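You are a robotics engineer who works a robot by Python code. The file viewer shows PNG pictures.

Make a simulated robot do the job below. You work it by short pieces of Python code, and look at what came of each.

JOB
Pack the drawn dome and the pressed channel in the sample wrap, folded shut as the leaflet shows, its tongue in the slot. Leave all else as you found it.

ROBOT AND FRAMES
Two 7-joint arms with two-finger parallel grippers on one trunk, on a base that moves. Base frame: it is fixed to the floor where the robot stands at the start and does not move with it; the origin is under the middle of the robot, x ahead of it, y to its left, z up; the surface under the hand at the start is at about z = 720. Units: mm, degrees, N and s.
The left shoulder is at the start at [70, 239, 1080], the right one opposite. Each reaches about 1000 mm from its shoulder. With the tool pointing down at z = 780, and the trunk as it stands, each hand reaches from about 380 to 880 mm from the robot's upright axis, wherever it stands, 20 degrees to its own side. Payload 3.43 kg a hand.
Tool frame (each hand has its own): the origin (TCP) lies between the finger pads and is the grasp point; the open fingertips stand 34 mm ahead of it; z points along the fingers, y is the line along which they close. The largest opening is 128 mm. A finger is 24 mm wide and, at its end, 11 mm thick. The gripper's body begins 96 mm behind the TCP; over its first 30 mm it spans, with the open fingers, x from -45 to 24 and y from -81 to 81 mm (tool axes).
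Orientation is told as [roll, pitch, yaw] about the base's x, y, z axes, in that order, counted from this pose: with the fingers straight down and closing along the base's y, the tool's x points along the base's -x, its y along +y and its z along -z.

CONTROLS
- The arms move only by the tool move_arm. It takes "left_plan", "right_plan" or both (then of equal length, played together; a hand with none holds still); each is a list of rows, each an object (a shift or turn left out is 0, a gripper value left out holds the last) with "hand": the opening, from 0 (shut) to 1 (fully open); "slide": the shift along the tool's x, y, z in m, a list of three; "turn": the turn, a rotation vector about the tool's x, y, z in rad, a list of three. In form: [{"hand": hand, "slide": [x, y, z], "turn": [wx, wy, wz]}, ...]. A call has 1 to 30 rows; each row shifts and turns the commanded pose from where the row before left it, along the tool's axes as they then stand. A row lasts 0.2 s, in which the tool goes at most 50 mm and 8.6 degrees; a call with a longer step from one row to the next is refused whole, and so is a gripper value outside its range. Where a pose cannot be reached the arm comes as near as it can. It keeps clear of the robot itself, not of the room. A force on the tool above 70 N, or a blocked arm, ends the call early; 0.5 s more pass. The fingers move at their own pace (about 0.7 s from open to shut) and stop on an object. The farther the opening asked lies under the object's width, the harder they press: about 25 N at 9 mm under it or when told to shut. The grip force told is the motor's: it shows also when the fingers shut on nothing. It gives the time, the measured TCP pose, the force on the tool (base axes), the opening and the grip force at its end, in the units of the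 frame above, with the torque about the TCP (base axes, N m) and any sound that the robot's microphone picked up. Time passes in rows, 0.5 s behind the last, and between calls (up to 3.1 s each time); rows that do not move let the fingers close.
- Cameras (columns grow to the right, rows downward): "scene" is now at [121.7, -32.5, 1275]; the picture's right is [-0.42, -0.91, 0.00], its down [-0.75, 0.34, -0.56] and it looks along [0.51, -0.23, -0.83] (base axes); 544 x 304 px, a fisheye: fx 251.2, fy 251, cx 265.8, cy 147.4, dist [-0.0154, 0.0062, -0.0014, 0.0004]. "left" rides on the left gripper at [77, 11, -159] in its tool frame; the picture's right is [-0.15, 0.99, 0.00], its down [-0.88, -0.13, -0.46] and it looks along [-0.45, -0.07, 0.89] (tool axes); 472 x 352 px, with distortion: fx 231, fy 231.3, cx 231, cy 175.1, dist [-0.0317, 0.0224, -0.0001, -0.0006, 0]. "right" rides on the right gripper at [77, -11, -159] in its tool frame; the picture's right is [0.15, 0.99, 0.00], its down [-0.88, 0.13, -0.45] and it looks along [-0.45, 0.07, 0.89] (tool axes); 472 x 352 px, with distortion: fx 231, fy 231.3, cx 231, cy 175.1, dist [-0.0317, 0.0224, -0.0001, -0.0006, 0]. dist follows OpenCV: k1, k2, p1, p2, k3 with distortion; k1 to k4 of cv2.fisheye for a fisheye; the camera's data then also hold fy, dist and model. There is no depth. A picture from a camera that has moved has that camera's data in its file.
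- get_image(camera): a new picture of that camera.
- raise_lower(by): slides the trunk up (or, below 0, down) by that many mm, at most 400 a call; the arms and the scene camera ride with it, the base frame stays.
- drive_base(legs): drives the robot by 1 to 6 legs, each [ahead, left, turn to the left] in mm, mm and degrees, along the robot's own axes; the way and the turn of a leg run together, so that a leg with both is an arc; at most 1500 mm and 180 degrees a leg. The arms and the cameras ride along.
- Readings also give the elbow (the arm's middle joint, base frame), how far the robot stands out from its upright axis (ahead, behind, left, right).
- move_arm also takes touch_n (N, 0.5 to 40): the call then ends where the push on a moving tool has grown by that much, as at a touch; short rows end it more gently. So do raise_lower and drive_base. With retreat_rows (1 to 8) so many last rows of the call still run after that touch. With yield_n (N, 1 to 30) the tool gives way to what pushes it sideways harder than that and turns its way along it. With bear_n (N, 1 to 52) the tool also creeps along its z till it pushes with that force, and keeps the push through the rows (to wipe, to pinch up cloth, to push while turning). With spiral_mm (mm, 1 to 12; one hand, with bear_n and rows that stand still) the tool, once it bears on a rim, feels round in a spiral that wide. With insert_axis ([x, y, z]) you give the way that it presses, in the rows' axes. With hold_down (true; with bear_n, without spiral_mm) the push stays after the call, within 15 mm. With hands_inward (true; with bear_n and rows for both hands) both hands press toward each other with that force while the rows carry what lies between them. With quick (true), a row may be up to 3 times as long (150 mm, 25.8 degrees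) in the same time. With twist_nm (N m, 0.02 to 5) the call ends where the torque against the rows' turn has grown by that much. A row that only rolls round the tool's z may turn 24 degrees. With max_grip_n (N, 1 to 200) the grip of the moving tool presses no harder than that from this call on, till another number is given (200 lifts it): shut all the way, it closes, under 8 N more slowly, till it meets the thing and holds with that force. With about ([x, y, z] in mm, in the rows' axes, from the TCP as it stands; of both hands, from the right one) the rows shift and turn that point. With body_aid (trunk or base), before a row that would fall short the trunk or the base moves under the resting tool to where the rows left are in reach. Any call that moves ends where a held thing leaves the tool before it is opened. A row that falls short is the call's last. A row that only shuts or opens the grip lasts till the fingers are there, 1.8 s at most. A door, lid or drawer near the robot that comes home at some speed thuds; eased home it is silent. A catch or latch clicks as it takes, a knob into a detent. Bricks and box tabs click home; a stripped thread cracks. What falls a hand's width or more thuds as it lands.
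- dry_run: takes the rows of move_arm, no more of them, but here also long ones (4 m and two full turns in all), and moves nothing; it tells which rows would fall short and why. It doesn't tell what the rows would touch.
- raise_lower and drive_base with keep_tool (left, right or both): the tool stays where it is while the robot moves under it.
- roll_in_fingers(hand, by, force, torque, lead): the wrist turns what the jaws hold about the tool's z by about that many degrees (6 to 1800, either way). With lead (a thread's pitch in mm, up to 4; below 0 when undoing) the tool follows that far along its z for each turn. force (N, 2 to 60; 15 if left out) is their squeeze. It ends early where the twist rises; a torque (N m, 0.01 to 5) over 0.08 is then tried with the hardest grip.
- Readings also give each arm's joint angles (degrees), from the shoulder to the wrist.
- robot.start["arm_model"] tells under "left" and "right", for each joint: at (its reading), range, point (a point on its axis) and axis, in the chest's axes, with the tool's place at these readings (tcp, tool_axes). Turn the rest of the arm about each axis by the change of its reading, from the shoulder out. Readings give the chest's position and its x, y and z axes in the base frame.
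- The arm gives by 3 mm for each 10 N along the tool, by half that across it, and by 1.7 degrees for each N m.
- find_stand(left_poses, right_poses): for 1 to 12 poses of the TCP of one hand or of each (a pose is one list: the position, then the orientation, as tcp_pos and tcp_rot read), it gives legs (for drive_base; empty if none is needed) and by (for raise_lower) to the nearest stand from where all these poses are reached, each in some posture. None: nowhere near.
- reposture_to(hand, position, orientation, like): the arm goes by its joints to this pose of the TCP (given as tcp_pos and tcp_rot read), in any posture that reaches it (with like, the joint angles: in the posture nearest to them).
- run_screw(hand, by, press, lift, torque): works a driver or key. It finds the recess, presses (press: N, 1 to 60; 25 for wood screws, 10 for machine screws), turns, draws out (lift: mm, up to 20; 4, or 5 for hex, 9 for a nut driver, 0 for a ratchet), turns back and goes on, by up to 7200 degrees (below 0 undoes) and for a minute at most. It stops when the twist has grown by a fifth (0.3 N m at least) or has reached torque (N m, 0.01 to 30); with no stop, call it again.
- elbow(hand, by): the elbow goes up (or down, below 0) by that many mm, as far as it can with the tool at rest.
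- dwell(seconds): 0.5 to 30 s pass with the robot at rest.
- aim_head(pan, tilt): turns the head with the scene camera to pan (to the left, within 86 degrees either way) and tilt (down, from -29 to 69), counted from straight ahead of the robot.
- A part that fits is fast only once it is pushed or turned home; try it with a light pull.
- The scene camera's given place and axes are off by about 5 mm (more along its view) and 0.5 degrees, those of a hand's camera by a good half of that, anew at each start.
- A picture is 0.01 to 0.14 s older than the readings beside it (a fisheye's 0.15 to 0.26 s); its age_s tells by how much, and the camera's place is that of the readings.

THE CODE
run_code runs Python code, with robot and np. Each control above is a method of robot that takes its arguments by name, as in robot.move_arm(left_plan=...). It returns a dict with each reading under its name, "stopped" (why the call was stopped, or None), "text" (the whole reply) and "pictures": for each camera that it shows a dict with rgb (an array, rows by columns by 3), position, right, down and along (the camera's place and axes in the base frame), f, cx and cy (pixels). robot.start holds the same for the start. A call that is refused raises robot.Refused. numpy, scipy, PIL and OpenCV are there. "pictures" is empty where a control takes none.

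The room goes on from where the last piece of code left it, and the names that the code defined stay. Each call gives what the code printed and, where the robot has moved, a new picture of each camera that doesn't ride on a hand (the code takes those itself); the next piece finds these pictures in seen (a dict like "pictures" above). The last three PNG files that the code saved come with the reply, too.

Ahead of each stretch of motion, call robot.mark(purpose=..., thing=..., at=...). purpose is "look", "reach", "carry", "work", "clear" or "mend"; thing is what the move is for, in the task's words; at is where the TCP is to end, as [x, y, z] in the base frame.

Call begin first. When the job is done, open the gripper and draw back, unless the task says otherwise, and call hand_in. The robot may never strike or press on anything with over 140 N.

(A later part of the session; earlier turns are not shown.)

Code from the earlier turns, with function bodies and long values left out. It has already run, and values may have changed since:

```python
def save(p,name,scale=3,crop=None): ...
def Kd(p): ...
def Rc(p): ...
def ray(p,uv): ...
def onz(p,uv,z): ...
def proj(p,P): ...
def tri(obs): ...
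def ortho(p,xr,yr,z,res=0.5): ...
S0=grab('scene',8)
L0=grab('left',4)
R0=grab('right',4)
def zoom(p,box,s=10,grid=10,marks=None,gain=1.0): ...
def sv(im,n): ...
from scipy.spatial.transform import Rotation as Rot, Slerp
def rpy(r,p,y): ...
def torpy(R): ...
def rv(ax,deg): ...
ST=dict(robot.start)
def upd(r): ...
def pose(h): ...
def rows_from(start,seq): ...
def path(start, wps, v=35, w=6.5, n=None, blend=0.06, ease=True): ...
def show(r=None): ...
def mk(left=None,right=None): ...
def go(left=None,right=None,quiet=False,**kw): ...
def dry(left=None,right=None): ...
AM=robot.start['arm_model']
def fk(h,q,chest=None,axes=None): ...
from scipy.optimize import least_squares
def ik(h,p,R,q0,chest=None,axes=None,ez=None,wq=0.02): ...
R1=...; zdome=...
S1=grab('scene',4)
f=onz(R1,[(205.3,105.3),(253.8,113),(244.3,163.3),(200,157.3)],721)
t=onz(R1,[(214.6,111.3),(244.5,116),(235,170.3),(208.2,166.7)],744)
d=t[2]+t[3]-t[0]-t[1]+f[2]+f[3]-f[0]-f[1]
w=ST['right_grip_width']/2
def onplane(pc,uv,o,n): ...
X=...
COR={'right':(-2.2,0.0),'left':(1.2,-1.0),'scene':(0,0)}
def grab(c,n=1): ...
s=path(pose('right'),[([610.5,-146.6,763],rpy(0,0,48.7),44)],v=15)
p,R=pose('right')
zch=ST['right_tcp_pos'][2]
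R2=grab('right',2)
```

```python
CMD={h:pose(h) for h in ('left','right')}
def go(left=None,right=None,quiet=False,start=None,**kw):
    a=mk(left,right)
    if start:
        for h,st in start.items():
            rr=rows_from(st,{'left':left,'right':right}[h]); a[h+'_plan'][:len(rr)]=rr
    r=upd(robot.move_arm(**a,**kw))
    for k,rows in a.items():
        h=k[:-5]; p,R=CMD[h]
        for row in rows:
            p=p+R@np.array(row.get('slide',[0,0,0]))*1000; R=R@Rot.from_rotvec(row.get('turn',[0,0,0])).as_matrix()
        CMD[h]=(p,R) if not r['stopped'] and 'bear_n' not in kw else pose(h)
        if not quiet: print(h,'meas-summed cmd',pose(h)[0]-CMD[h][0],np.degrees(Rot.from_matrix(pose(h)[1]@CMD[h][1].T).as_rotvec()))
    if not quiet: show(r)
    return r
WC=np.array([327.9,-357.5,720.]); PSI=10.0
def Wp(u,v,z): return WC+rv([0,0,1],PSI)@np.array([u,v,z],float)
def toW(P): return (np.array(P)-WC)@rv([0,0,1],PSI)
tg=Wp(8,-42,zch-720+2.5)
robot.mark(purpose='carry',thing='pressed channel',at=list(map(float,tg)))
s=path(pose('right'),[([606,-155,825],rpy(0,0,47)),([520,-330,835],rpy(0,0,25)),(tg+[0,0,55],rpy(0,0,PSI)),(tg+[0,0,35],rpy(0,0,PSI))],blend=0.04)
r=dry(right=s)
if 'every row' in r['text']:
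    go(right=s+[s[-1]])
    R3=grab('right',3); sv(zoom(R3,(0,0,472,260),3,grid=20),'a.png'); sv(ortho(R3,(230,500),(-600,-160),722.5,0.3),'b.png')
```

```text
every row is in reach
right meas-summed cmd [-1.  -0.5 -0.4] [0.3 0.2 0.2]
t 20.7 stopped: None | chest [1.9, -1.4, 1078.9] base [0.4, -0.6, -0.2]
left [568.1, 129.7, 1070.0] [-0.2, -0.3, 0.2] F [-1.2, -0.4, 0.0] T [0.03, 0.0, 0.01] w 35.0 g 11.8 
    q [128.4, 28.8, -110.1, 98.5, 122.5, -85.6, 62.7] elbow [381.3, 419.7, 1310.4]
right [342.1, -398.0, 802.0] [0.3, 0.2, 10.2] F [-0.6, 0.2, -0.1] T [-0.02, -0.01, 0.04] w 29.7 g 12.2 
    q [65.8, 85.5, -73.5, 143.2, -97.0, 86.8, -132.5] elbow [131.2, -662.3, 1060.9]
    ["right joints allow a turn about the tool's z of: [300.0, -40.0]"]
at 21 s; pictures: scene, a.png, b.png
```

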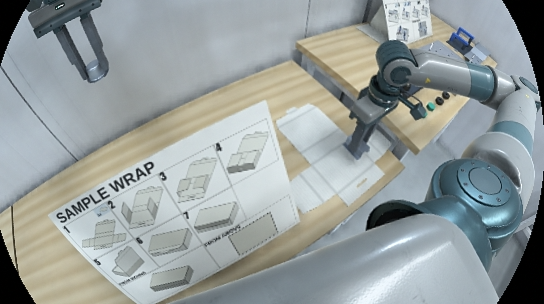

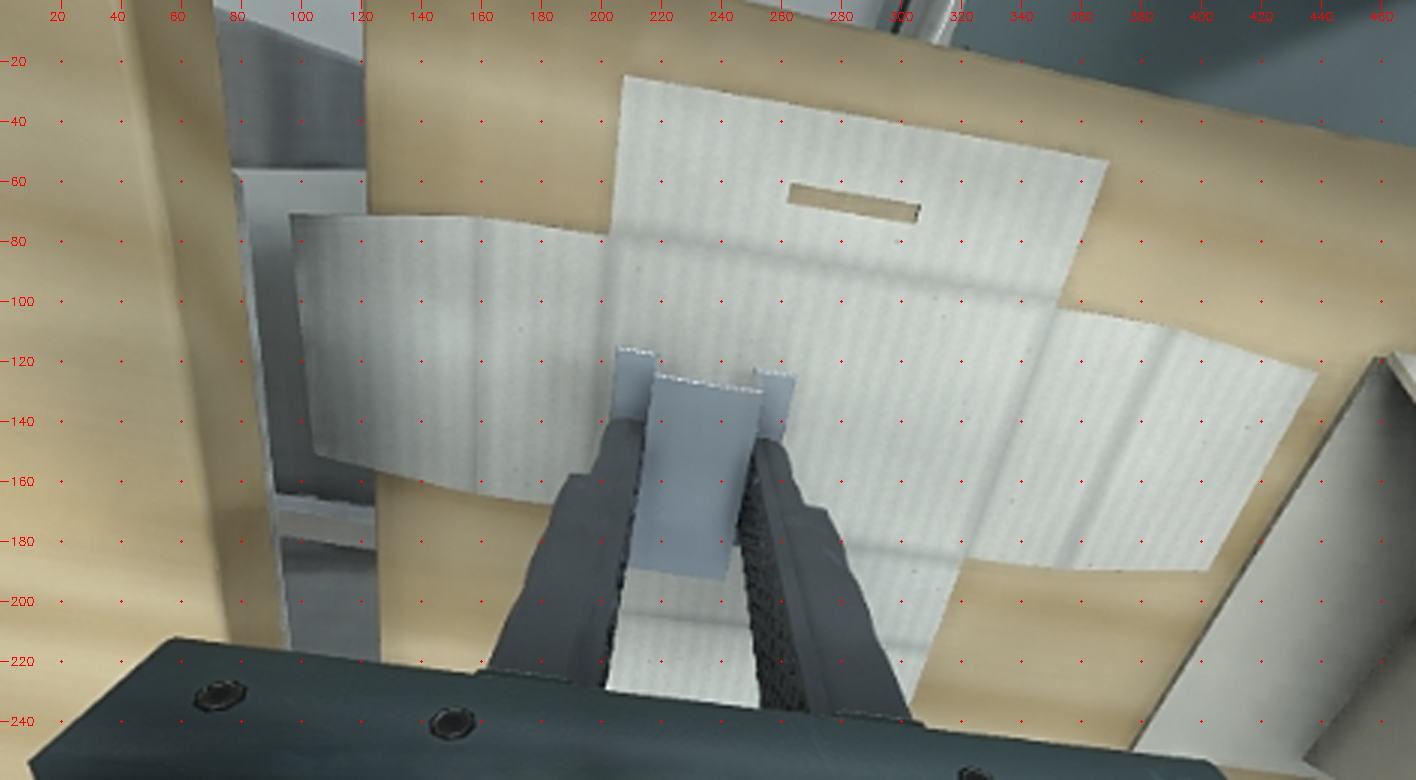

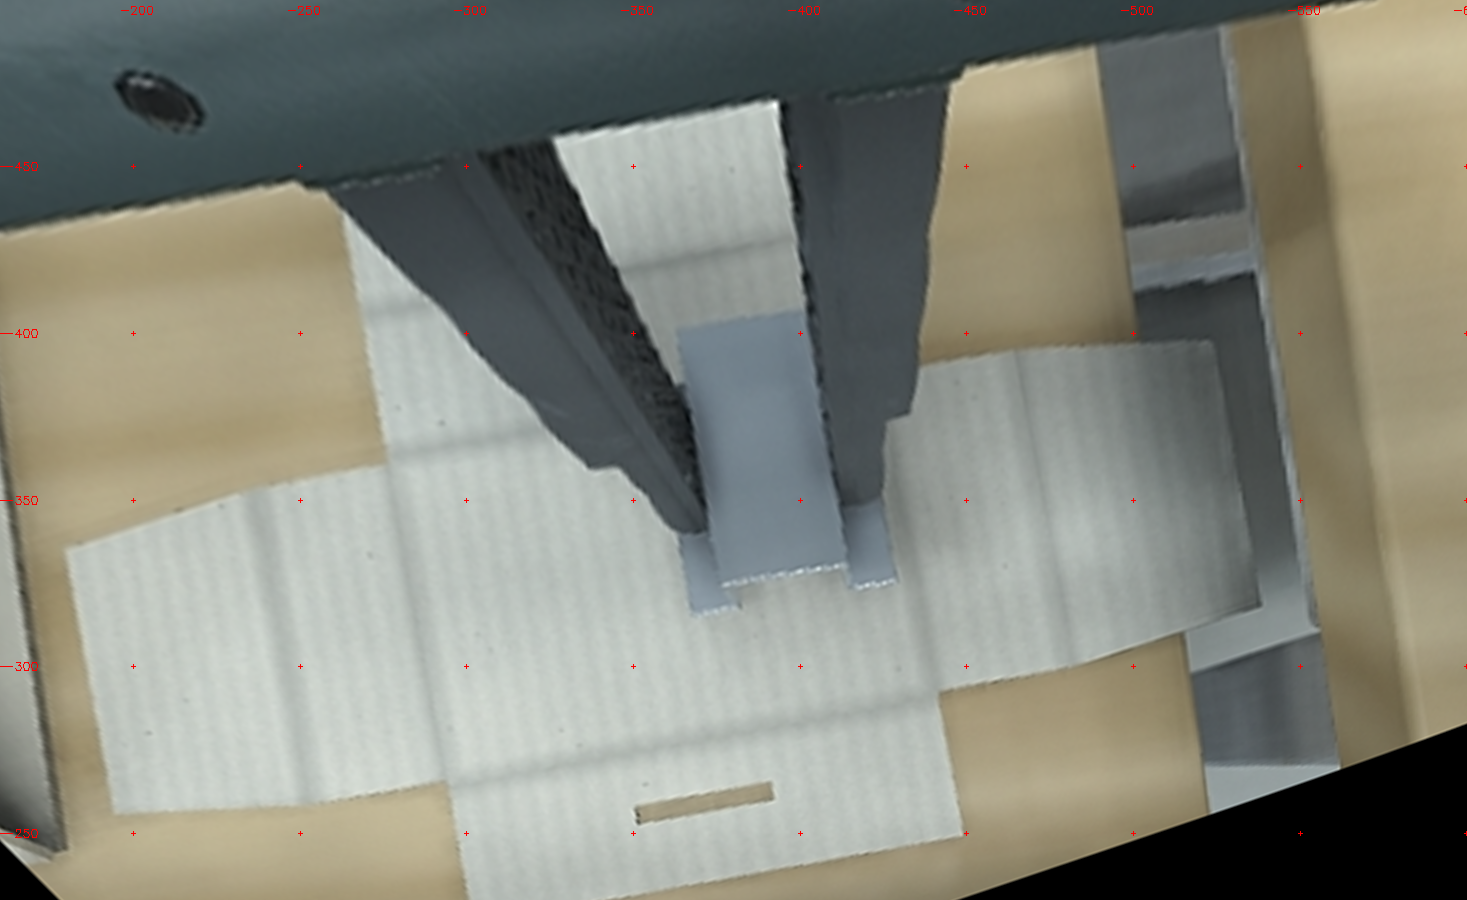

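```python
def px(l,s=3,o=(0,0)): return (np.array(l,float)+.5)/s-.5+o
q=px([(1109,160),(624,74),(1058,307),(609,234),(965,557),(289,213),(314,454),(1317,373),(1208,570)])
print(toW(onz(R3,q,722)))
print('table front',toW(onz(R3,px([(745,0),(1160,93),(1415,147)]),720)))
print('table right',toW(onz(R3,px([(364,5),(368,200),(380,640)]),720)))
print('stand',toW(onz(R3,px([(1375,356),(1130,748)]),721)))
R0c=dict(R0); R0c['cx']-=2.2
for z in (740,750,760,770,780,790):
    print(z,'bottom edge',toW(onz(R3,px([(213,2),(288,640)]),z))[:,1],toW(onz(R0c,px([(226,0),(335,440)]),z))[:,1],toW(onz(S1,[(397,139),(296,48)],z))[:,1],
      'top',toW(onz(R3,px([(122,2),(228,640)]),z))[:,1],toW(onz(R0c,px([(175,0),(305,480)]),z))[:,1],toW(onz(S1,[(399,132.5),(297,41.5)],z))[:,1])
print('scene table right',toW(onz(S1,[(399,161),(291.5,59)],720)))
print('bench corner',toW(onz(S0,[(415.5,154.5)],752)))
```

```text
[[ -93.9   73.2    2. ]
 [ -93.4  -76.3    2. ]
 [ -49.9   74.5    2. ]
 [ -49.6  -76.3    2. ]
 [  47.    74.9    2. ]
 [ -41.  -176.6    2. ]
 [  40.6 -176.1    2. ]
 [ -42.4  173.5    2. ]
 [  38.3  175.     2. ]]
table front [[-116.3  -44.6    0. ]
 [-112.9   81.8    0. ]
 [-110.2  164.5    0. ]]
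table right [[ -98.9 -150.9    0. ]
 [ -48.2 -152.6    0. ]
 [ 123.7 -157.1    0. ]]
stand [[-50.7 190.8   1. ]
 [134.9 187.    1. ]]
740 bottom edge [-181.  -184.3] [-179.5 -183.9] [-182.2 -205.5] top [-203.7 -207.6] [-197.3 -203.4] [-208.9 -240.7]
750 bottom edge [-175.3 -178.4] [-174.2 -178.4] [-172.1 -195. ] top [-196.9 -200.7] [-191.4 -197.3] [-198.3 -229.5]
760 bottom edge [-169.6 -172.5] [-168.8 -172.9] [-162.  -184.5] top [-190.2 -193.7] [-185.4 -191.1] [-187.7 -218.3]
770 bottom edge [-163.8 -166.6] [-163.5 -167.4] [-152. -174.] top [-183.4 -186.8] [-179.5 -185. ] [-177.1 -207.1]
780 bottom edge [-158.1 -160.8] [-158.1 -161.9] [-141.9 -163.4] top [-176.6 -179.9] [-173.5 -178.9] [-166.5 -195.9]
790 bottom edge [-152.4 -154.9] [-152.8 -156.4] [-131.8 -152.9] top [-169.9 -172.9] [-167.6 -172.7] [-155.9 -184.8]
scene table right [[ -90.1 -143.4    0. ]
 [ 438.7 -162.3    0. ]]
bench corner [[-113.8 -179.1   32. ]]
at 21 s; pictures: none, as the robot has not moved
```

```python
WC=Wp(-0.7,-0.8,0)
tg=Wp(8,-42,zch-720+2)
s=path(pose('right'),[(tg+[0,0,-3],rpy(0,0,PSI))],v=8)
go(right=s,touch_n=3)
p,R=pose('right'); print(toW(p),p[2]-zch)
if p[2]-zch<4:
    robot.mark(purpose='clear',thing='pressed channel',at=[p[0]+30,p[1]+20,880])
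    go(right=[(p,R,42)],quiet=True)
    s=path(pose('right'),[(p+[0,0,50],R,42),(p+[30,20,115],R,42)],v=30)
    go(right=s)
    R4=grab('right',3); sv(ortho(R4,(200,600),(-600,-160),722,0.4),'b.png')
    robot.mark(purpose='look',thing='floor beside the robot',at=ST['right_tcp_pos'])
    upd(robot.aim_head(pan=-86,tilt=45))
    S2=grab('scene',2); save(S2,'a.png',3)
```

```text
right meas-summed cmd [0. 0. 0.] [0. 0. 0.]
t 23.2 stopped: stopped in row 7 (right hand): the force on the tool changed by as much as was asked; the commanded pose now lies on the row's line, as far along as the tool got | chest [1.9, -1.3, 1078.9] base [0.4, -0.6, -0.2]
left [568.1, 129.8, 1069.9] [-0.2, -0.3, 0.2] F [0.6, -0.3, 0.2] T [-0.01, 0.0, -0.02] w 35.0 g 12.3 
    q [128.4, 28.7, -110.1, 98.5, 122.5, -85.6, 62.7] elbow [381.3, 419.7, 1310.4]
right [342.6, -397.5, 765.2] [0.0, -0.1, 9.6] F [-0.2, 0.2, 0.8] T [-0.03, 0.01, -0.06] w 29.7 g 12.3 
    q [61.3, 84.7, -76.2, 142.2, -103.6, 82.9, -131.6] elbow [137.6, -666.2, 1052.5]
    ["right joints allow a turn about the tool's z of: [300.0, -40.0]", "stopped in row 7 (right hand): the force on the tool changed by as much as was asked; the commanded pose now lies on the row's line, as far along as the tool got"]
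[  8.2 -41.1  45.2] 0.3000000000000682
right meas-summed cmd [ 1.2 -0.3  0.9] [-0.3 -0.  -0.1]
t 25.7 stopped: None | chest [2.2, -1.2, 1078.9] base [0.4, -0.6, -0.2]
left [568.1, 129.7, 1069.9] [-0.2, -0.3, 0.2] F [-0.2, 0.8, -0.4] T [-0.03, 0.0, 0.01] w 35.0 g 12.0 
    q [128.4, 28.8, -110.1, 98.5, 122.5, -85.6, 62.7] elbow [381.3, 419.7, 1310.4]
right [372.0, -377.4, 880.0] [-0.1, -0.4, 9.5] F [-1.0, -0.5, -0.4] T [-0.02, -0.01, -0.02] w 41.6 g 0.0 
    q [74.0, 78.7, -63.9, 140.9, -84.6, 98.7, -127.7] elbow [181.8, -655.8, 1064.2]
    ["right joints allow a turn about the tool's z of: [300.0, -40.0]"]
at 27 s; pictures: scene, b.png, a.png
```

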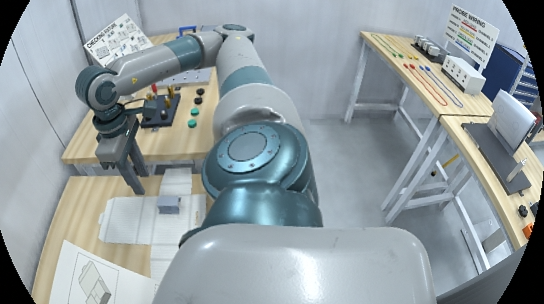

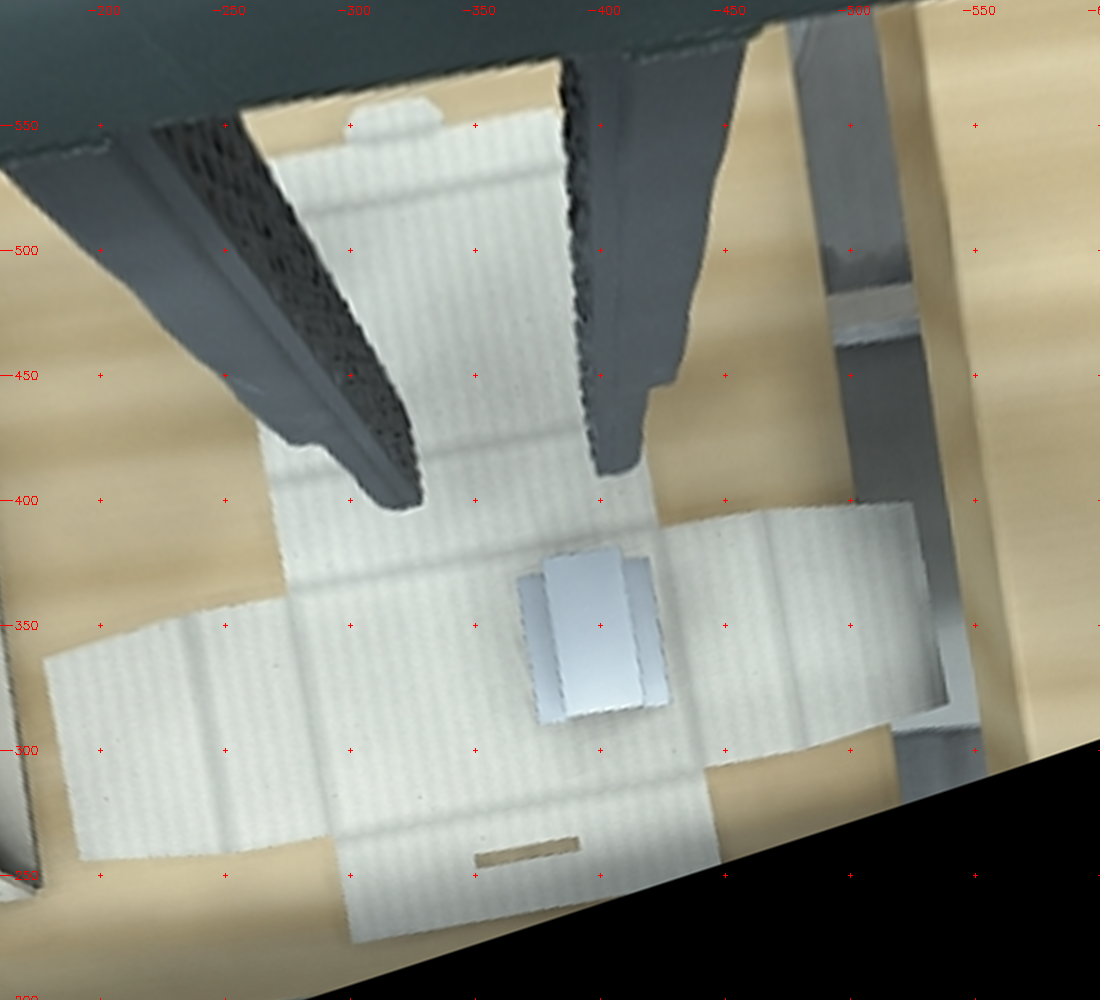

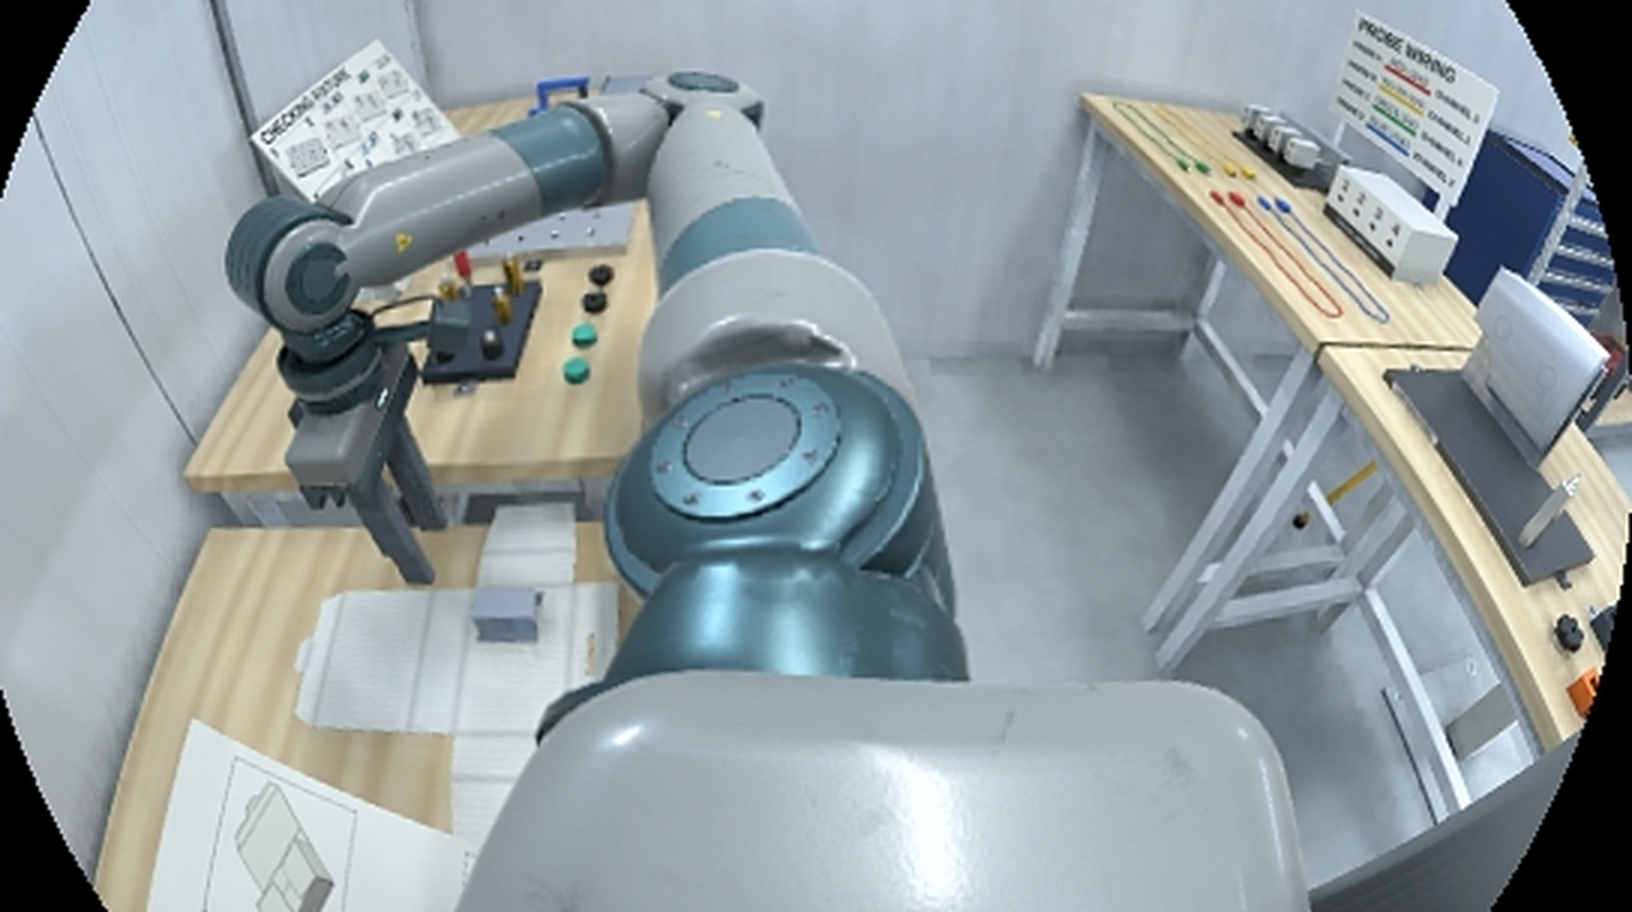

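```python
TPSI=8.4; TO=Wp(-114.3,0,0)
def Tp(u,v,z): return TO+rv([0,0,1],TPSI)@np.array([u,v,z],float)
def toT(P): return (np.array(P)-TO)@rv([0,0,1],TPSI)
print('robot',toT([0,0,720]))
print('feet',toT(onz(S2,px([(1145,630),(1160,672),(1042,368),(930,358)]),0)))
for z in (720,760,800,850): print(z,toT(onz(S2,px([(1080,96),(1318,347),(1572,740)]),z)))
print('bench2',toT(onz(S2,px([(187,475),(620,455),(655,300)]),780)))
print(toT(onz(S2,px([(190,492),(615,476)]),750)))
sv(ortho(S2,(-1100,500),(-1500,400),0,2),'a.png')
print(ST['stands out'])
save(R4,'b.png',2)
```

```text
robot [-157.2  405.6    0. ]
feet [[ -897.5  -363.5  -720. ]
 [ -897.1  -259.8  -720. ]
 [ -919.  -1220.   -720. ]
 [ -601.7 -1278.2  -720. ]]
720 [[ -979.5 -1470.4     0. ]
 [ -970.9  -405.6     0. ]
 [-1003.4   289.9     0. ]]
760 [[ -918.5 -1345.2    40. ]
 [ -910.5  -355.2    40. ]
 [ -940.7   291.5    40. ]]
800 [[ -857.5 -1220.1    80. ]
 [ -850.1  -304.8    80. ]
 [ -878.    293.1    80. ]]
850 [[ -781.2 -1063.6   130. ]
 [ -774.6  -241.8   130. ]
 [ -799.6   295.1   130. ]]
bench2 [[ 577.3 -194.3   60. ]
 [  21.4 -191.3   60. ]
 [   5.  -453.3   60. ]]
[[ 594.  -194.7   30. ]
 [  31.7 -192.1   30. ]]
[620.0, 299.0, 497.0, 730.0]
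at 27 s; pictures: a.png, b.png
```

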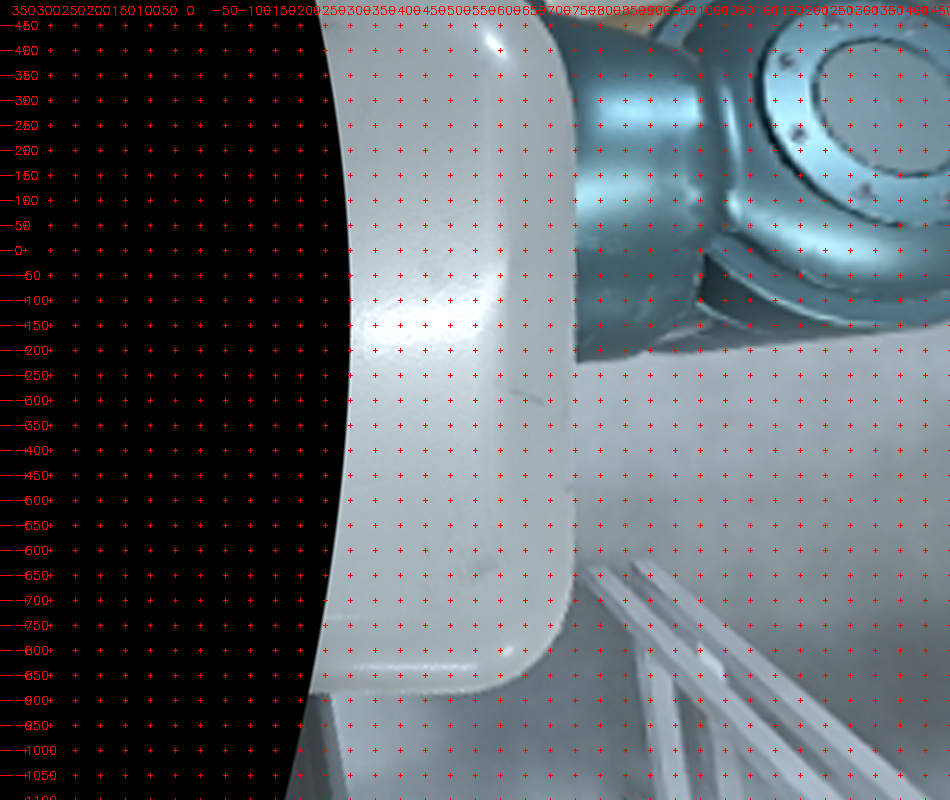

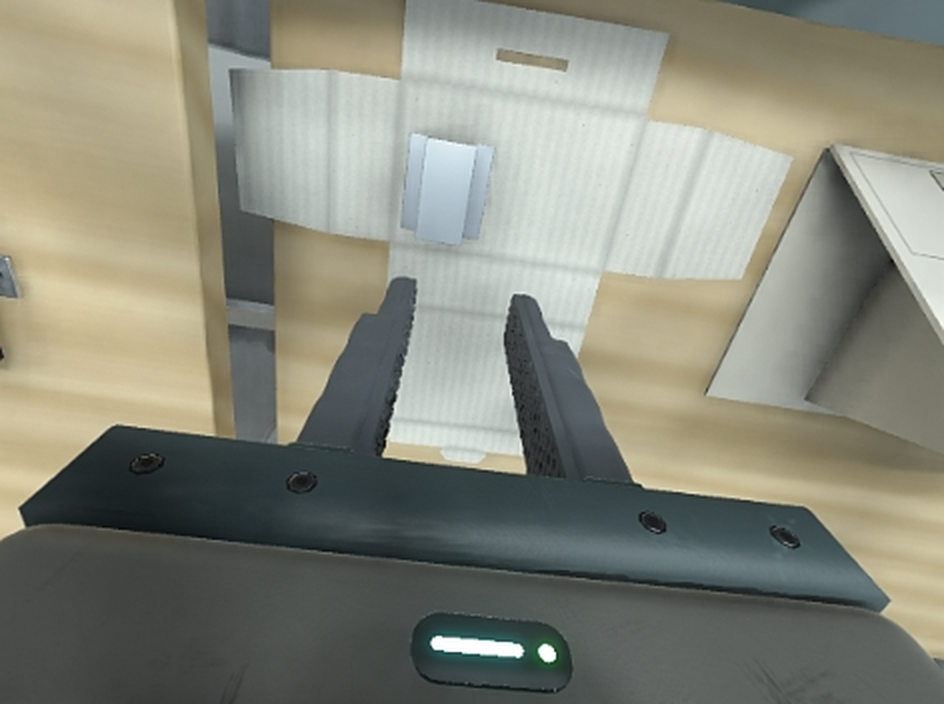

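```python
def Rf(roll,pitch=0,yaw=None):
    # tool z along +u (pitched down by pitch), camera up at roll 0, camera right at +90
    yaw=PSI if yaw is None else yaw
    B=np.array([[0,0,1.],[0,-1,0],[1,0,0]]).T
    return rv([0,0,1],yaw)@rv([0,1,0],pitch)@rv([1,0,0],roll)@B
def stand(D,vb,dz=0,hd=TPSI):
    b=Tp(-D,vb,0); A=rv([0,0,1],hd)
    return dict(chest=[b[0],b[1],1079+dz]+A@[3,-1,0],axes=A.T)
def flap_pose(side,a1,a2,r=32):
    s=side; v=s*(75+42*np.cos(np.radians(a1))+r*np.cos(np.radians(a1+a2))); z=1+42*np.sin(np.radians(a1))+r*np.sin(np.radians(a1+a2))
    return v,z
for D,vb,dz in ((500,-50,0),(500,-150,0),(500,-220,0)):
  st=stand(D,vb,dz); print('====',D,vb,dz)
  for name,q0 in (('A',[0,30,-30,110,-90,80,0]),('B',[0,30,-30,110,90,-80,0])):
    q,P,e=ik('right',Tp(-38,0,50),Rf(0),q0,**st); print(name,'mid',q,round(e,1))
    qm=q
    for side in (-1,1):
      for a1,a2 in ((0,0),(90,0),(90,90)):
        v,z=flap_pose(side,a1,a2); q1=qm.copy(); roll=side*(a1+a2-90); q1[6]+=roll
        q,P,e=ik('right',Tp(-38,v+5,z),Rf(roll),q1,**st)
        print('  ',side,a1,a2,q,'elbow',(P[3]-st['chest'])@np.array(st['axes']).T,'wrist',(P[5]-st['chest'])@np.array(st['axes']).T,round(e,1))
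  for u in (75,170,270,320):
    q,P,e=ik('left',Tp(u,0,35),rpy(0,0,PSI),ST['left_joint angles'],**st); print('  L',u,q,toT(P[3]),round(e,1))
```

```text
==== 500 -50 0
A mid [ -27.3  -20.4  -34.6  119.7  -81.5  -20.9 -132.4] 0.1
   -1 0 0 [-26.2  -2.2 -23.3 125.6 -66.6 -20.1 -37.2] elbow [ -94.5 -208.9 -396.5] wrist [ 223.1  -99.5 -358. ] 0.0
   -1 90 0 [ -22.3   -8.8  -35.3  130.5  -62.4  -31.7 -143.6] elbow [ -67.7 -154.4 -398.7] wrist [ 223.1  -25.6 -284. ] 0.0
   -1 90 90 [ -31.9  -23.   -23.6  119.4 -129.2   -5.1 -172. ] elbow [-113.3  -58.9 -346.1] wrist [ 219.3    1.6 -346.6] 23.9
   1 0 0 [ -16.4  -23.   -45.    87.4 -125.5  -38.9 -172. ] elbow [ -19.1  -49.7 -375.8] wrist [ 221.6  186.9 -395.4] 31.1
   1 90 0 [ -21.9  -23.   -45.2  112.2  -91.3  -32.7 -126.4] elbow [ -55.   -49.6 -365.8] wrist [ 223.1  124.4 -284. ] 0.0
   1 90 90 [-24.6 -21.3 -39.6 112.8 -93.9 -26.5 -30.9] elbow [ -72.9  -63.  -366.1] wrist [ 223.1   92.5 -315.9] 0.0
B mid [-29.1 -23.  -32.6 119.7  98.9  17.1  45.8] 0.0
   -1 0 0 [-26.8  -3.7 -22.1 125.6 115.   18.3 140.5] elbow [ -98.1 -198.8 -394.1] wrist [ 223.1  -99.6 -358. ] 0.0
   -1 90 0 [-23.3 -10.2 -34.2 130.5 118.8  29.8  34.5] elbow [ -73.5 -144.5 -394.5] wrist [ 223.1  -25.6 -284.1] 0.0
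   -1 90 90 [-27.4 -17.  -31.2 123.  107.2  19.8 -47.2] elbow [ -94.   -96.8 -372. ] wrist [ 223.1    6.4 -316.1] 0.0
   1 0 0 [-14.4 -23.  -49.5  91.   73.   43.5 -12.1] elbow [  -7.5  -48.1 -377.4] wrist [ 223.1  198.3 -358. ] 0.0
   1 90 0 [-21.9 -23.  -45.2 112.1  88.7  32.7  53.7] elbow [ -55.   -49.6 -365.8] wrist [ 223.1  124.4 -284.1] 0.0
   1 90 90 [-25.8 -22.7 -38.5 112.7  84.7  24.4 149.5] elbow [ -78.2  -54.5 -359.9] wrist [ 223.1   92.4 -316. ] 0.0
  L 75 [ 101.3   16.6 -120.6   99.6   97.4  -61.8   79.8] [-17.6 285.6 426.6] 0.0
  L 170 [  98.6   12.1 -120.2   78.4  105.4  -64.6   62.1] [ -8.7 252.4 407.7] 0.0
  L 270 [  92.1    2.5 -118.1   45.4  112.   -72.3   40.5] [ -1.6 180.  361.6] 0.0
  L 320 [  85.   -10.1 -115.8   10.   113.6  -79.7   21. ] [-17.2  85.9 310.4] 8.4
==== 500 -150 0
A mid [ -20.7  -23.   -45.5  106.2  -98.5  -34.1 -117.1] 0.0
   -1 0 0 [-22.6  -7.7 -35.4 117.7 -85.2 -28.2 -26.8] elbow [ -70.3 -162.4 -399.4] wrist [ 223.1    0.5 -358. ] 0.0
   -1 90 0 [ -21.1  -17.3  -43.6  119.1  -81.3  -33.7 -132.6] elbow [ -55.1  -89.8 -383.7] wrist [ 223.1   74.5 -284. ] 0.0
   -1 90 90 [ -26.9  -23.   -35.1  106.9 -131.5  -20.1 -172. ] elbow [ -83.8  -53.7 -357.1] wrist [ 219.4   95.9 -357.7] 33.4
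   1 0 0 [  39.4  -23.  -108.1   73.9  -43.9 -103.5 -172. ] elbow [ 302.   -42.3 -300. ] wrist [ 225.5  281.3 -361.1] 13.5
   1 90 0 [  -5.9  -23.   -60.1   95.8  -91.7  -56.2 -117.1] elbow [  44.   -44.9 -382.3] wrist [ 223.1  224.4 -284. ] 0.0
   1 90 90 [-14.2 -23.  -51.8  97.7 -99.6 -44.3 -22.4] elbow [  -7.3  -47.4 -377.1] wrist [ 223.1  192.5 -316. ] 0.0
B mid [-20.7 -23.  -45.5 106.2  81.5  34.1  62.9] 0.0
   -1 0 0 [-22.6  -7.7 -35.4 117.6  94.8  28.2 153.3] elbow [ -70.3 -162.4 -399.4] wrist [ 223.1    0.4 -358. ] 0.0
   -1 90 0 [-21.1 -17.3 -43.6 119.1  98.6  33.7  47.5] elbow [ -55.2  -89.7 -383.6] wrist [ 223.1   74.4 -284.1] 0.0
   -1 90 90 [-21.9 -19.9 -42.9 110.8  86.   31.4 -29.6] elbow [ -57.9  -72.  -375.5] wrist [ 223.1  106.4 -316. ] 0.0
   1 0 0 [ 22.5 -23.  -88.8  70.9 112.4  88.7  -3.9] elbow [ 213.7  -40.9 -351.1] wrist [ 223.1  297.  -358. ] 1.0
   1 90 0 [ -5.9 -23.  -60.1  95.8  88.3  56.1  63. ] elbow [  43.9  -44.9 -382.3] wrist [ 223.1  224.4 -284.1] 0.0
   1 90 90 [-14.2 -23.  -51.8  97.6  80.3  44.3 157.7] elbow [  -7.3  -47.4 -377.1] wrist [ 223.1  192.4 -316. ] 0.0
  L 75 [ 102.4   29.  -122.5  105.2   94.5  -62.1   73.5] [-48.5 273.8 426.3] 0.0
  L 170 [  99.8   23.2 -121.7   84.2  103.1  -63.9   57. ] [-29.6 233.6 412.4] 0.0
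  L 270 [  93.9   13.6 -118.8   54.   110.4  -70.4   37.5] [ -7.9 163.2 373.5] 0.0
  L 320 [  88.     2.9 -117.    24.7  114.2  -77.4   21.1] [ -2.4  82.7 331.2] 0.1
==== 500 -220 0
A mid [  -9.8  -23.   -56.1   94.7  -96.8  -50.6 -112.8] 0.0
   -1 0 0 [-13.4  -6.2 -49.3 109.9 -88.4 -44.8 -22. ] elbow [  -9.7 -167.7 -416. ] wrist [ 223.1   70.5 -358. ] 0.0
   -1 90 0 [ -12.3  -17.5  -53.8  109.2  -87.5  -47.4 -124. ] elbow [   0.6  -84.6 -395. ] wrist [ 223.1  144.5 -284. ] 0.0
   -1 90 90 [ -20.2  -23.   -42.9   95.9 -129.1  -31.9 -172. ] elbow [ -43.5  -50.5 -369.9] wrist [ 220.8  160.3 -368.7] 43.2
   1 0 0 [  32.8  -23.  -100.6   69.5  -54.9  -88.3 -172. ] elbow [ 268.7  -41.4 -322.8] wrist [ 232.5  291.4 -370.4] 57.6
   1 90 0 [  28.1  -23.   -89.4   82.2  -62.3  -94.8 -103.6] elbow [ 247.1  -40.9 -335.1] wrist [ 223.2  292.5 -284.3] 1.4
   1 90 90 [  2.1 -23.  -66.7  84.6 -89.3 -66.  -18.2] elbow [  94.5  -43.4 -381.1] wrist [ 223.1  262.5 -316. ] 0.0
B mid [ -9.8 -23.  -56.1  94.7  83.2  50.6  67.3] 0.0
   -1 0 0 [-13.4  -6.2 -49.3 109.8  91.5  44.8 158.1] elbow [  -9.8 -167.7 -416. ] wrist [ 223.1   70.4 -358. ] 0.0
   -1 90 0 [-12.4 -17.5 -53.8 109.2  92.5  47.4  56. ] elbow [   0.5  -84.6 -395. ] wrist [ 223.1  144.4 -284.1] 0.0
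   -1 90 90 [-11.2 -19.  -54.5 100.3  85.9  48.6 -24.6] elbow [   9.1  -74.1 -392.1] wrist [ 223.1  176.4 -316. ] 0.0
   1 0 0 [ 24.  -23.  -90.   71.  115.1  81.2  -3.6] elbow [ 222.7  -40.9 -347.2] wrist [ 226.5  297.  -356.1] 49.9
   1 90 0 [ 28.1 -23.  -89.4  82.2 117.7  94.8  76.4] elbow [ 247.   -40.9 -335.2] wrist [ 223.2  292.5 -284.3] 1.3
   1 90 90 [  2.1 -23.  -66.7  84.6  90.7  66.  161.8] elbow [  94.4  -43.4 -381.1] wrist [ 223.1  262.4 -316. ] 0.0
  L 75 [ 103.4   37.3 -124.2  106.7   93.6  -62.4   66.9] [-79.6 258.3 425.1] 0.0
  L 170 [ 100.5   30.4 -122.8   85.8  102.3  -64.    51.5] [-51.  213.2 412.6] 0.0
  L 270 [  94.4   20.1 -119.3   56.2  109.9  -69.9   33. ] [-19.  140.7 376. ] 0.0
  L 320 [  89.    10.2 -117.1   29.7  113.7  -76.2   18.5] [ -4.5  67.2 338.5] 0.1
at 27 s; pictures: none, as the robot has not moved
```

```python
def ik2(h,p,R,q0,chest,axes,ex=None,wq=0.02):
    lo,hi=np.array(AM[h]['range']).T; q0=np.clip(np.array(q0,float),lo+.01,hi-.01); A=np.array(axes).T
    def f(q):
        P,T=fk(h,q,chest,axes); L=(P-chest)@A
        e=np.r_[P[-1]-p,np.degrees(Rot.from_matrix(T@R.T).as_rotvec())*4,wq*(q-q0)]
        pts=np.linspace(L[3],L[5],5); d=np.hypot(np.maximum(pts[:,0]-60,0),np.maximum(abs(pts[:,1])-70,0))
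        e=np.r_[e,0.3*np.maximum(150-d,0)]
        return e if ex is None else np.r_[e,0.1*(L[3][0]-ex)]
    s=least_squares(f,q0,bounds=(lo,hi)); P,T=fk(h,s.x,chest,axes)
    return s.x,P,np.linalg.norm(s.fun[:6])
for D,vb,dz in ((520,0,0),(520,-70,0),(520,-70,-100)):
  st=stand(D,vb,dz); print('====',D,vb,dz)
  for ex in (100,220):
    for side in (-1,1):
      for a1,a2 in ((0,0),(90,0),(90,90)):
        v,z=flap_pose(side,a1,a2); roll=side*(a1+a2-90); q1=np.array([15,15,-70,110,100,80,70+roll])
        q,P,e=ik2('right',Tp(-38,v+5,z),Rf(roll),q1,ex=ex,**st)
        print('  ',ex,side,a1,a2,q,'elbow',(P[3]-st['chest'])@np.array(st['axes']).T,round(e,1))
  for u in (75,170,270,300):
    q,P,e=ik('left',Tp(u,0,35),rpy(0,0,PSI),ST['left_joint angles'],**st); print('  L',u,q,toT(P[3]),round(e,1))
```

```text
==== 520 0 0
   100 -1 0 0 [  1.9  33.9 -59.4 126.7 112.   64.6 172. ] elbow [  95.9 -453.6 -369.1] 0.2
   100 -1 90 0 [  2.1  19.3 -56.5 133.3 117.5  66.   59.7] elbow [ 100.3 -354.5 -410.9] 0.0
   100 -1 90 90 [  2.2  16.5 -59.6 126.3 112.3  65.5 -25.1] elbow [ 100.3 -333.2 -416.4] 0.0
   100 1 0 0 [ 14.3  -3.5 -77.3  97.8 106.6  79.1 -14.3] elbow [ 179.7 -180.2 -409.2] 0.4
   100 1 90 0 [ 11.1   2.4 -70.  117.7 110.8  76.3  60.4] elbow [ 161.3 -225.6 -417.7] 0.5
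   100 1 90 90 [  8.9   7.5 -68.8 117.6 109.7  73.3 155.6] elbow [ 145.4 -264.4 -420.3] 0.5
   220 -1 0 0 [  6.4  35.4 -64.9 127.3 113.9  69.8 172. ] elbow [ 122.  -462.4 -360.8] 5.1
   220 -1 90 0 [ 21.7  26.8 -78.9 133.3 119.1  87.2  71.4] elbow [ 219.8 -403.2 -364.3] 0.0
   220 -1 90 90 [ 21.3  22.9 -81.4 126.3 116.4  86.9 -15.2] elbow [ 219.8 -375.6 -375.6] 0.0
   220 1 0 0 [ 20.5  -2.6 -83.9  97.8 111.5  86.5 -11.8] elbow [ 219.8 -186.7 -396.8] 0.0
   220 1 90 0 [ 19.9   4.8 -78.6 117.7 114.5  86.8  64.8] elbow [ 219.9 -242.3 -400. ] 0.0
   220 1 90 90 [ 20.2  10.5 -80.8 117.6 114.3  86.8 161. ] elbow [ 219.8 -284.9 -397.3] 0.0
  L 75 [ 100.5    9.6 -120.    91.3  101.3  -62.1   77.7] [-28.4 284.  422.7] 0.0
  L 170 [  96.7    4.9 -119.3   68.3  108.3  -66.6   59.4] [-23.  248.3 395.3] 0.0
  L 270 [  87.   -10.6 -117.3   19.8  114.5  -78.6   30.2] [-36.5 133.  324.1] 0.1
  L 300 [  84.8  -13.6 -114.2    9.9  111.5  -78.2   24.6] [-44.4 110.4 310.5] 18.0
==== 520 -70 0
   100 -1 0 0 [  2.4  23.5 -61.2 122.9 109.9  65.2 165.8] elbow [ 100.2 -382.8 -401.9] 0.0
   100 -1 90 0 [  5.4  10.8 -62.4 127.  113.5  69.7  58.4] elbow [ 122.4 -290.4 -421.6] 0.3
   100 -1 90 90 [  7.8   9.3 -67.4 119.5 110.   72.1 -24.7] elbow [ 138.  -278.  -420.6] 0.5
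   100 1 0 0 [ 17.2 -12.4 -80.3  86.1 107.   81.7 -10.9] elbow [ 194.6 -115.2 -390.1] 0.3
   100 1 90 0 [ 14.4  -5.6 -74.1 107.8 109.3  79.8  63. ] elbow [ 181.7 -165.  -406.3] 0.3
   100 1 90 90 [ 12.9  -0.4 -73.9 108.7 108.5  77.9 157.3] elbow [ 172.2 -204.  -413.9] 0.5
   220 -1 0 0 [ 17.3  28.2 -79.3 123.1 113.8  81.6 172. ] elbow [ 189.6 -412.4 -371.4] 1.5
   220 -1 90 0 [ 20.3  16.  -78.2 127.  116.9  87.   66.7] elbow [ 219.8 -325.7 -390.3] 0.0
   220 -1 90 90 [ 20.3  12.8 -80.8 119.4 114.7  86.8 -18.6] elbow [ 219.8 -301.6 -394.9] 0.0
   220 1 0 0 [ 21.3 -11.9 -84.7  86.  111.2  86.4  -9.2] elbow [ 219.7 -118.1 -381.8] 0.0
   220 1 90 0 [ 20.2  -4.3 -79.4 107.8 112.8  86.7  65.6] elbow [ 219.9 -174.1 -395. ] 0.0
   220 1 90 90 [ 20.1   1.1 -81.1 108.7 112.8  86.6 160.5] elbow [ 219.8 -214.4 -399.4] 0.0
  L 75 [ 101.2   18.3 -121.    97.    98.6  -62.    75.2] [-40.4 278.1 424.9] 0.0
  L 170 [  97.9   13.  -120.2   74.7  106.3  -65.4   57.6] [-29.3 239.4 402.6] 0.0
  L 270 [  90.5    1.4 -117.7   37.4  113.   -74.3   34.2] [-22.  151.4 349.8] 0.0
  L 300 [  85.    -8.7 -116.2   10.1  114.3  -80.1   19.6] [-34.6  76.6 310.4] 5.2
==== 520 -70 -100
   100 -1 0 0 [  1.9  17.7 -54.2 137.  120.7  66.4 143.7] elbow [ 100.4 -343.4 -413.9] 0.0
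   100 -1 90 0 [  8.1   2.1 -58.2 138.  121.6  74.8  37.7] elbow [ 145.2 -226.7 -421.1] 0.5
   100 -1 90 90 [  9.4   2.5 -63.2 131.1 116.9  75.4 -44.1] elbow [ 152.  -228.2 -419.8] 0.5
   100 1 0 0 [ 17.7 -15.5 -76.1  98.4 109.2  82.6 -27. ] elbow [ 198.   -93.5 -381.5] 0.2
   100 1 90 0 [ 16.4 -12.1 -70.2 117.4 113.   82.5  46.5] elbow [ 194.1 -118.7 -391.4] 0.3
   100 1 90 90 [ 14.1  -6.3 -69.7 119.6 112.8  80.2 139.9] elbow [ 181.1 -160.9 -405.6] 0.3
   220 -1 0 0 [ 21.4  26.2 -75.9 137.  121.   87.4 156.5] elbow [ 219.8 -399.1 -366.2] 0.0
   220 -1 90 0 [ 19.2   7.7 -68.  138.  122.   87.8  45.6] elbow [ 220.  -265.5 -399. ] 0.0
   220 -1 90 90 [ 19.5   6.6 -72.3 131.1 118.7  87.4 -37.9] elbow [ 220.  -256.6 -399.6] 0.0
   220 1 0 0 [ 21.2 -14.8 -79.   98.4 111.9  86.6 -25.5] elbow [ 219.9  -98.  -374.9] 0.0
   220 1 90 0 [ 20.3 -10.9 -73.  117.3 114.8  87.1  48.5] elbow [ 220.  -126.9 -384.4] 0.0
   220 1 90 90 [ 19.9  -4.5 -74.4 119.5 115.2  87.1 142.9] elbow [ 219.9 -173.6 -394.8] 0.0
  L 75 [ 110.1   19.7 -117.7   98.5  107.2  -68.    72.3] [-58.5 287.7 388.3] 0.0
  L 170 [ 105.8   14.3 -117.1   76.4  111.4  -72.4   56.6] [-41.1 248.3 361.3] 0.0
  L 270 [  98.5    2.7 -115.8   40.5  115.2  -80.9   35.3] [-24.6 161.2 310.6] 0.0
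  L 300 [  92.7   -8.5 -115.7   10.6  116.1  -88.    19.7] [-31.6  77.5 266.9] 1.7
at 27 s; pictures: none, as the robot has not moved
```

```python
tb=Tp(-505,-70,0); mid=rv([0,0,1],3)@np.array([-170,-90,0.])
l2=(tb-mid)@rv([0,0,1],TPSI); print(tb,l2)
robot.mark(purpose='carry',thing='drawn dome',at=list(map(float,Wp(8,42,zdome-719))))
r=upd(robot.drive_base(legs=[[-170,-90,8.6],[float(l2[0]),float(l2[1]),0]])); show(r)
b=ST['robot x, y, heading']; print(toT([b[0],b[1],720]))
S3=grab('scene',2); save(S3,'a.png',2.5)
upd(robot.aim_head(pan=8,tilt=47))
S4=grab('scene',3); save(S4,'b.png',3)
L3=grab('left',2); save(L3,'c.png',2.5)
print(toT(ST['left_tcp_pos']),toT(ST['right_tcp_pos']))
```

```text
[-274.6 -521.3  720. ] [-170.1 -402.   720. ]
t 31.6 stopped: None | chest [-267.0, -522.1, 1080.5] base [-269.7, -521.9, 8.4]
left [271.7, -311.7, 1069.8] [-0.2, -0.4, 8.4] F [0.0, -0.2, 0.6] T [-0.01, 0.01, 0.01] w 35.0 g 12.2 
    q [128.4, 28.7, -110.1, 98.5, 122.5, -85.6, 62.7] elbow [49.1, -52.1, 1313.7]
right [150.7, -840.7, 880.2] [-0.2, -0.5, 17.8] F [0.5, -0.3, 0.5] T [0.03, 0.0, -0.01] w 41.6 g 0.0 
    q [73.9, 78.7, -63.9, 140.9, -84.6, 98.7, -127.7] elbow [3.1, -1143.3, 1058.7]
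    []
[-500.3  -71.3    0. ]
[ 66.2  57.1 349. ] [-129.2 -447.4  159.8]
at 34 s; pictures: scene, a.png, b.png, c.png
```

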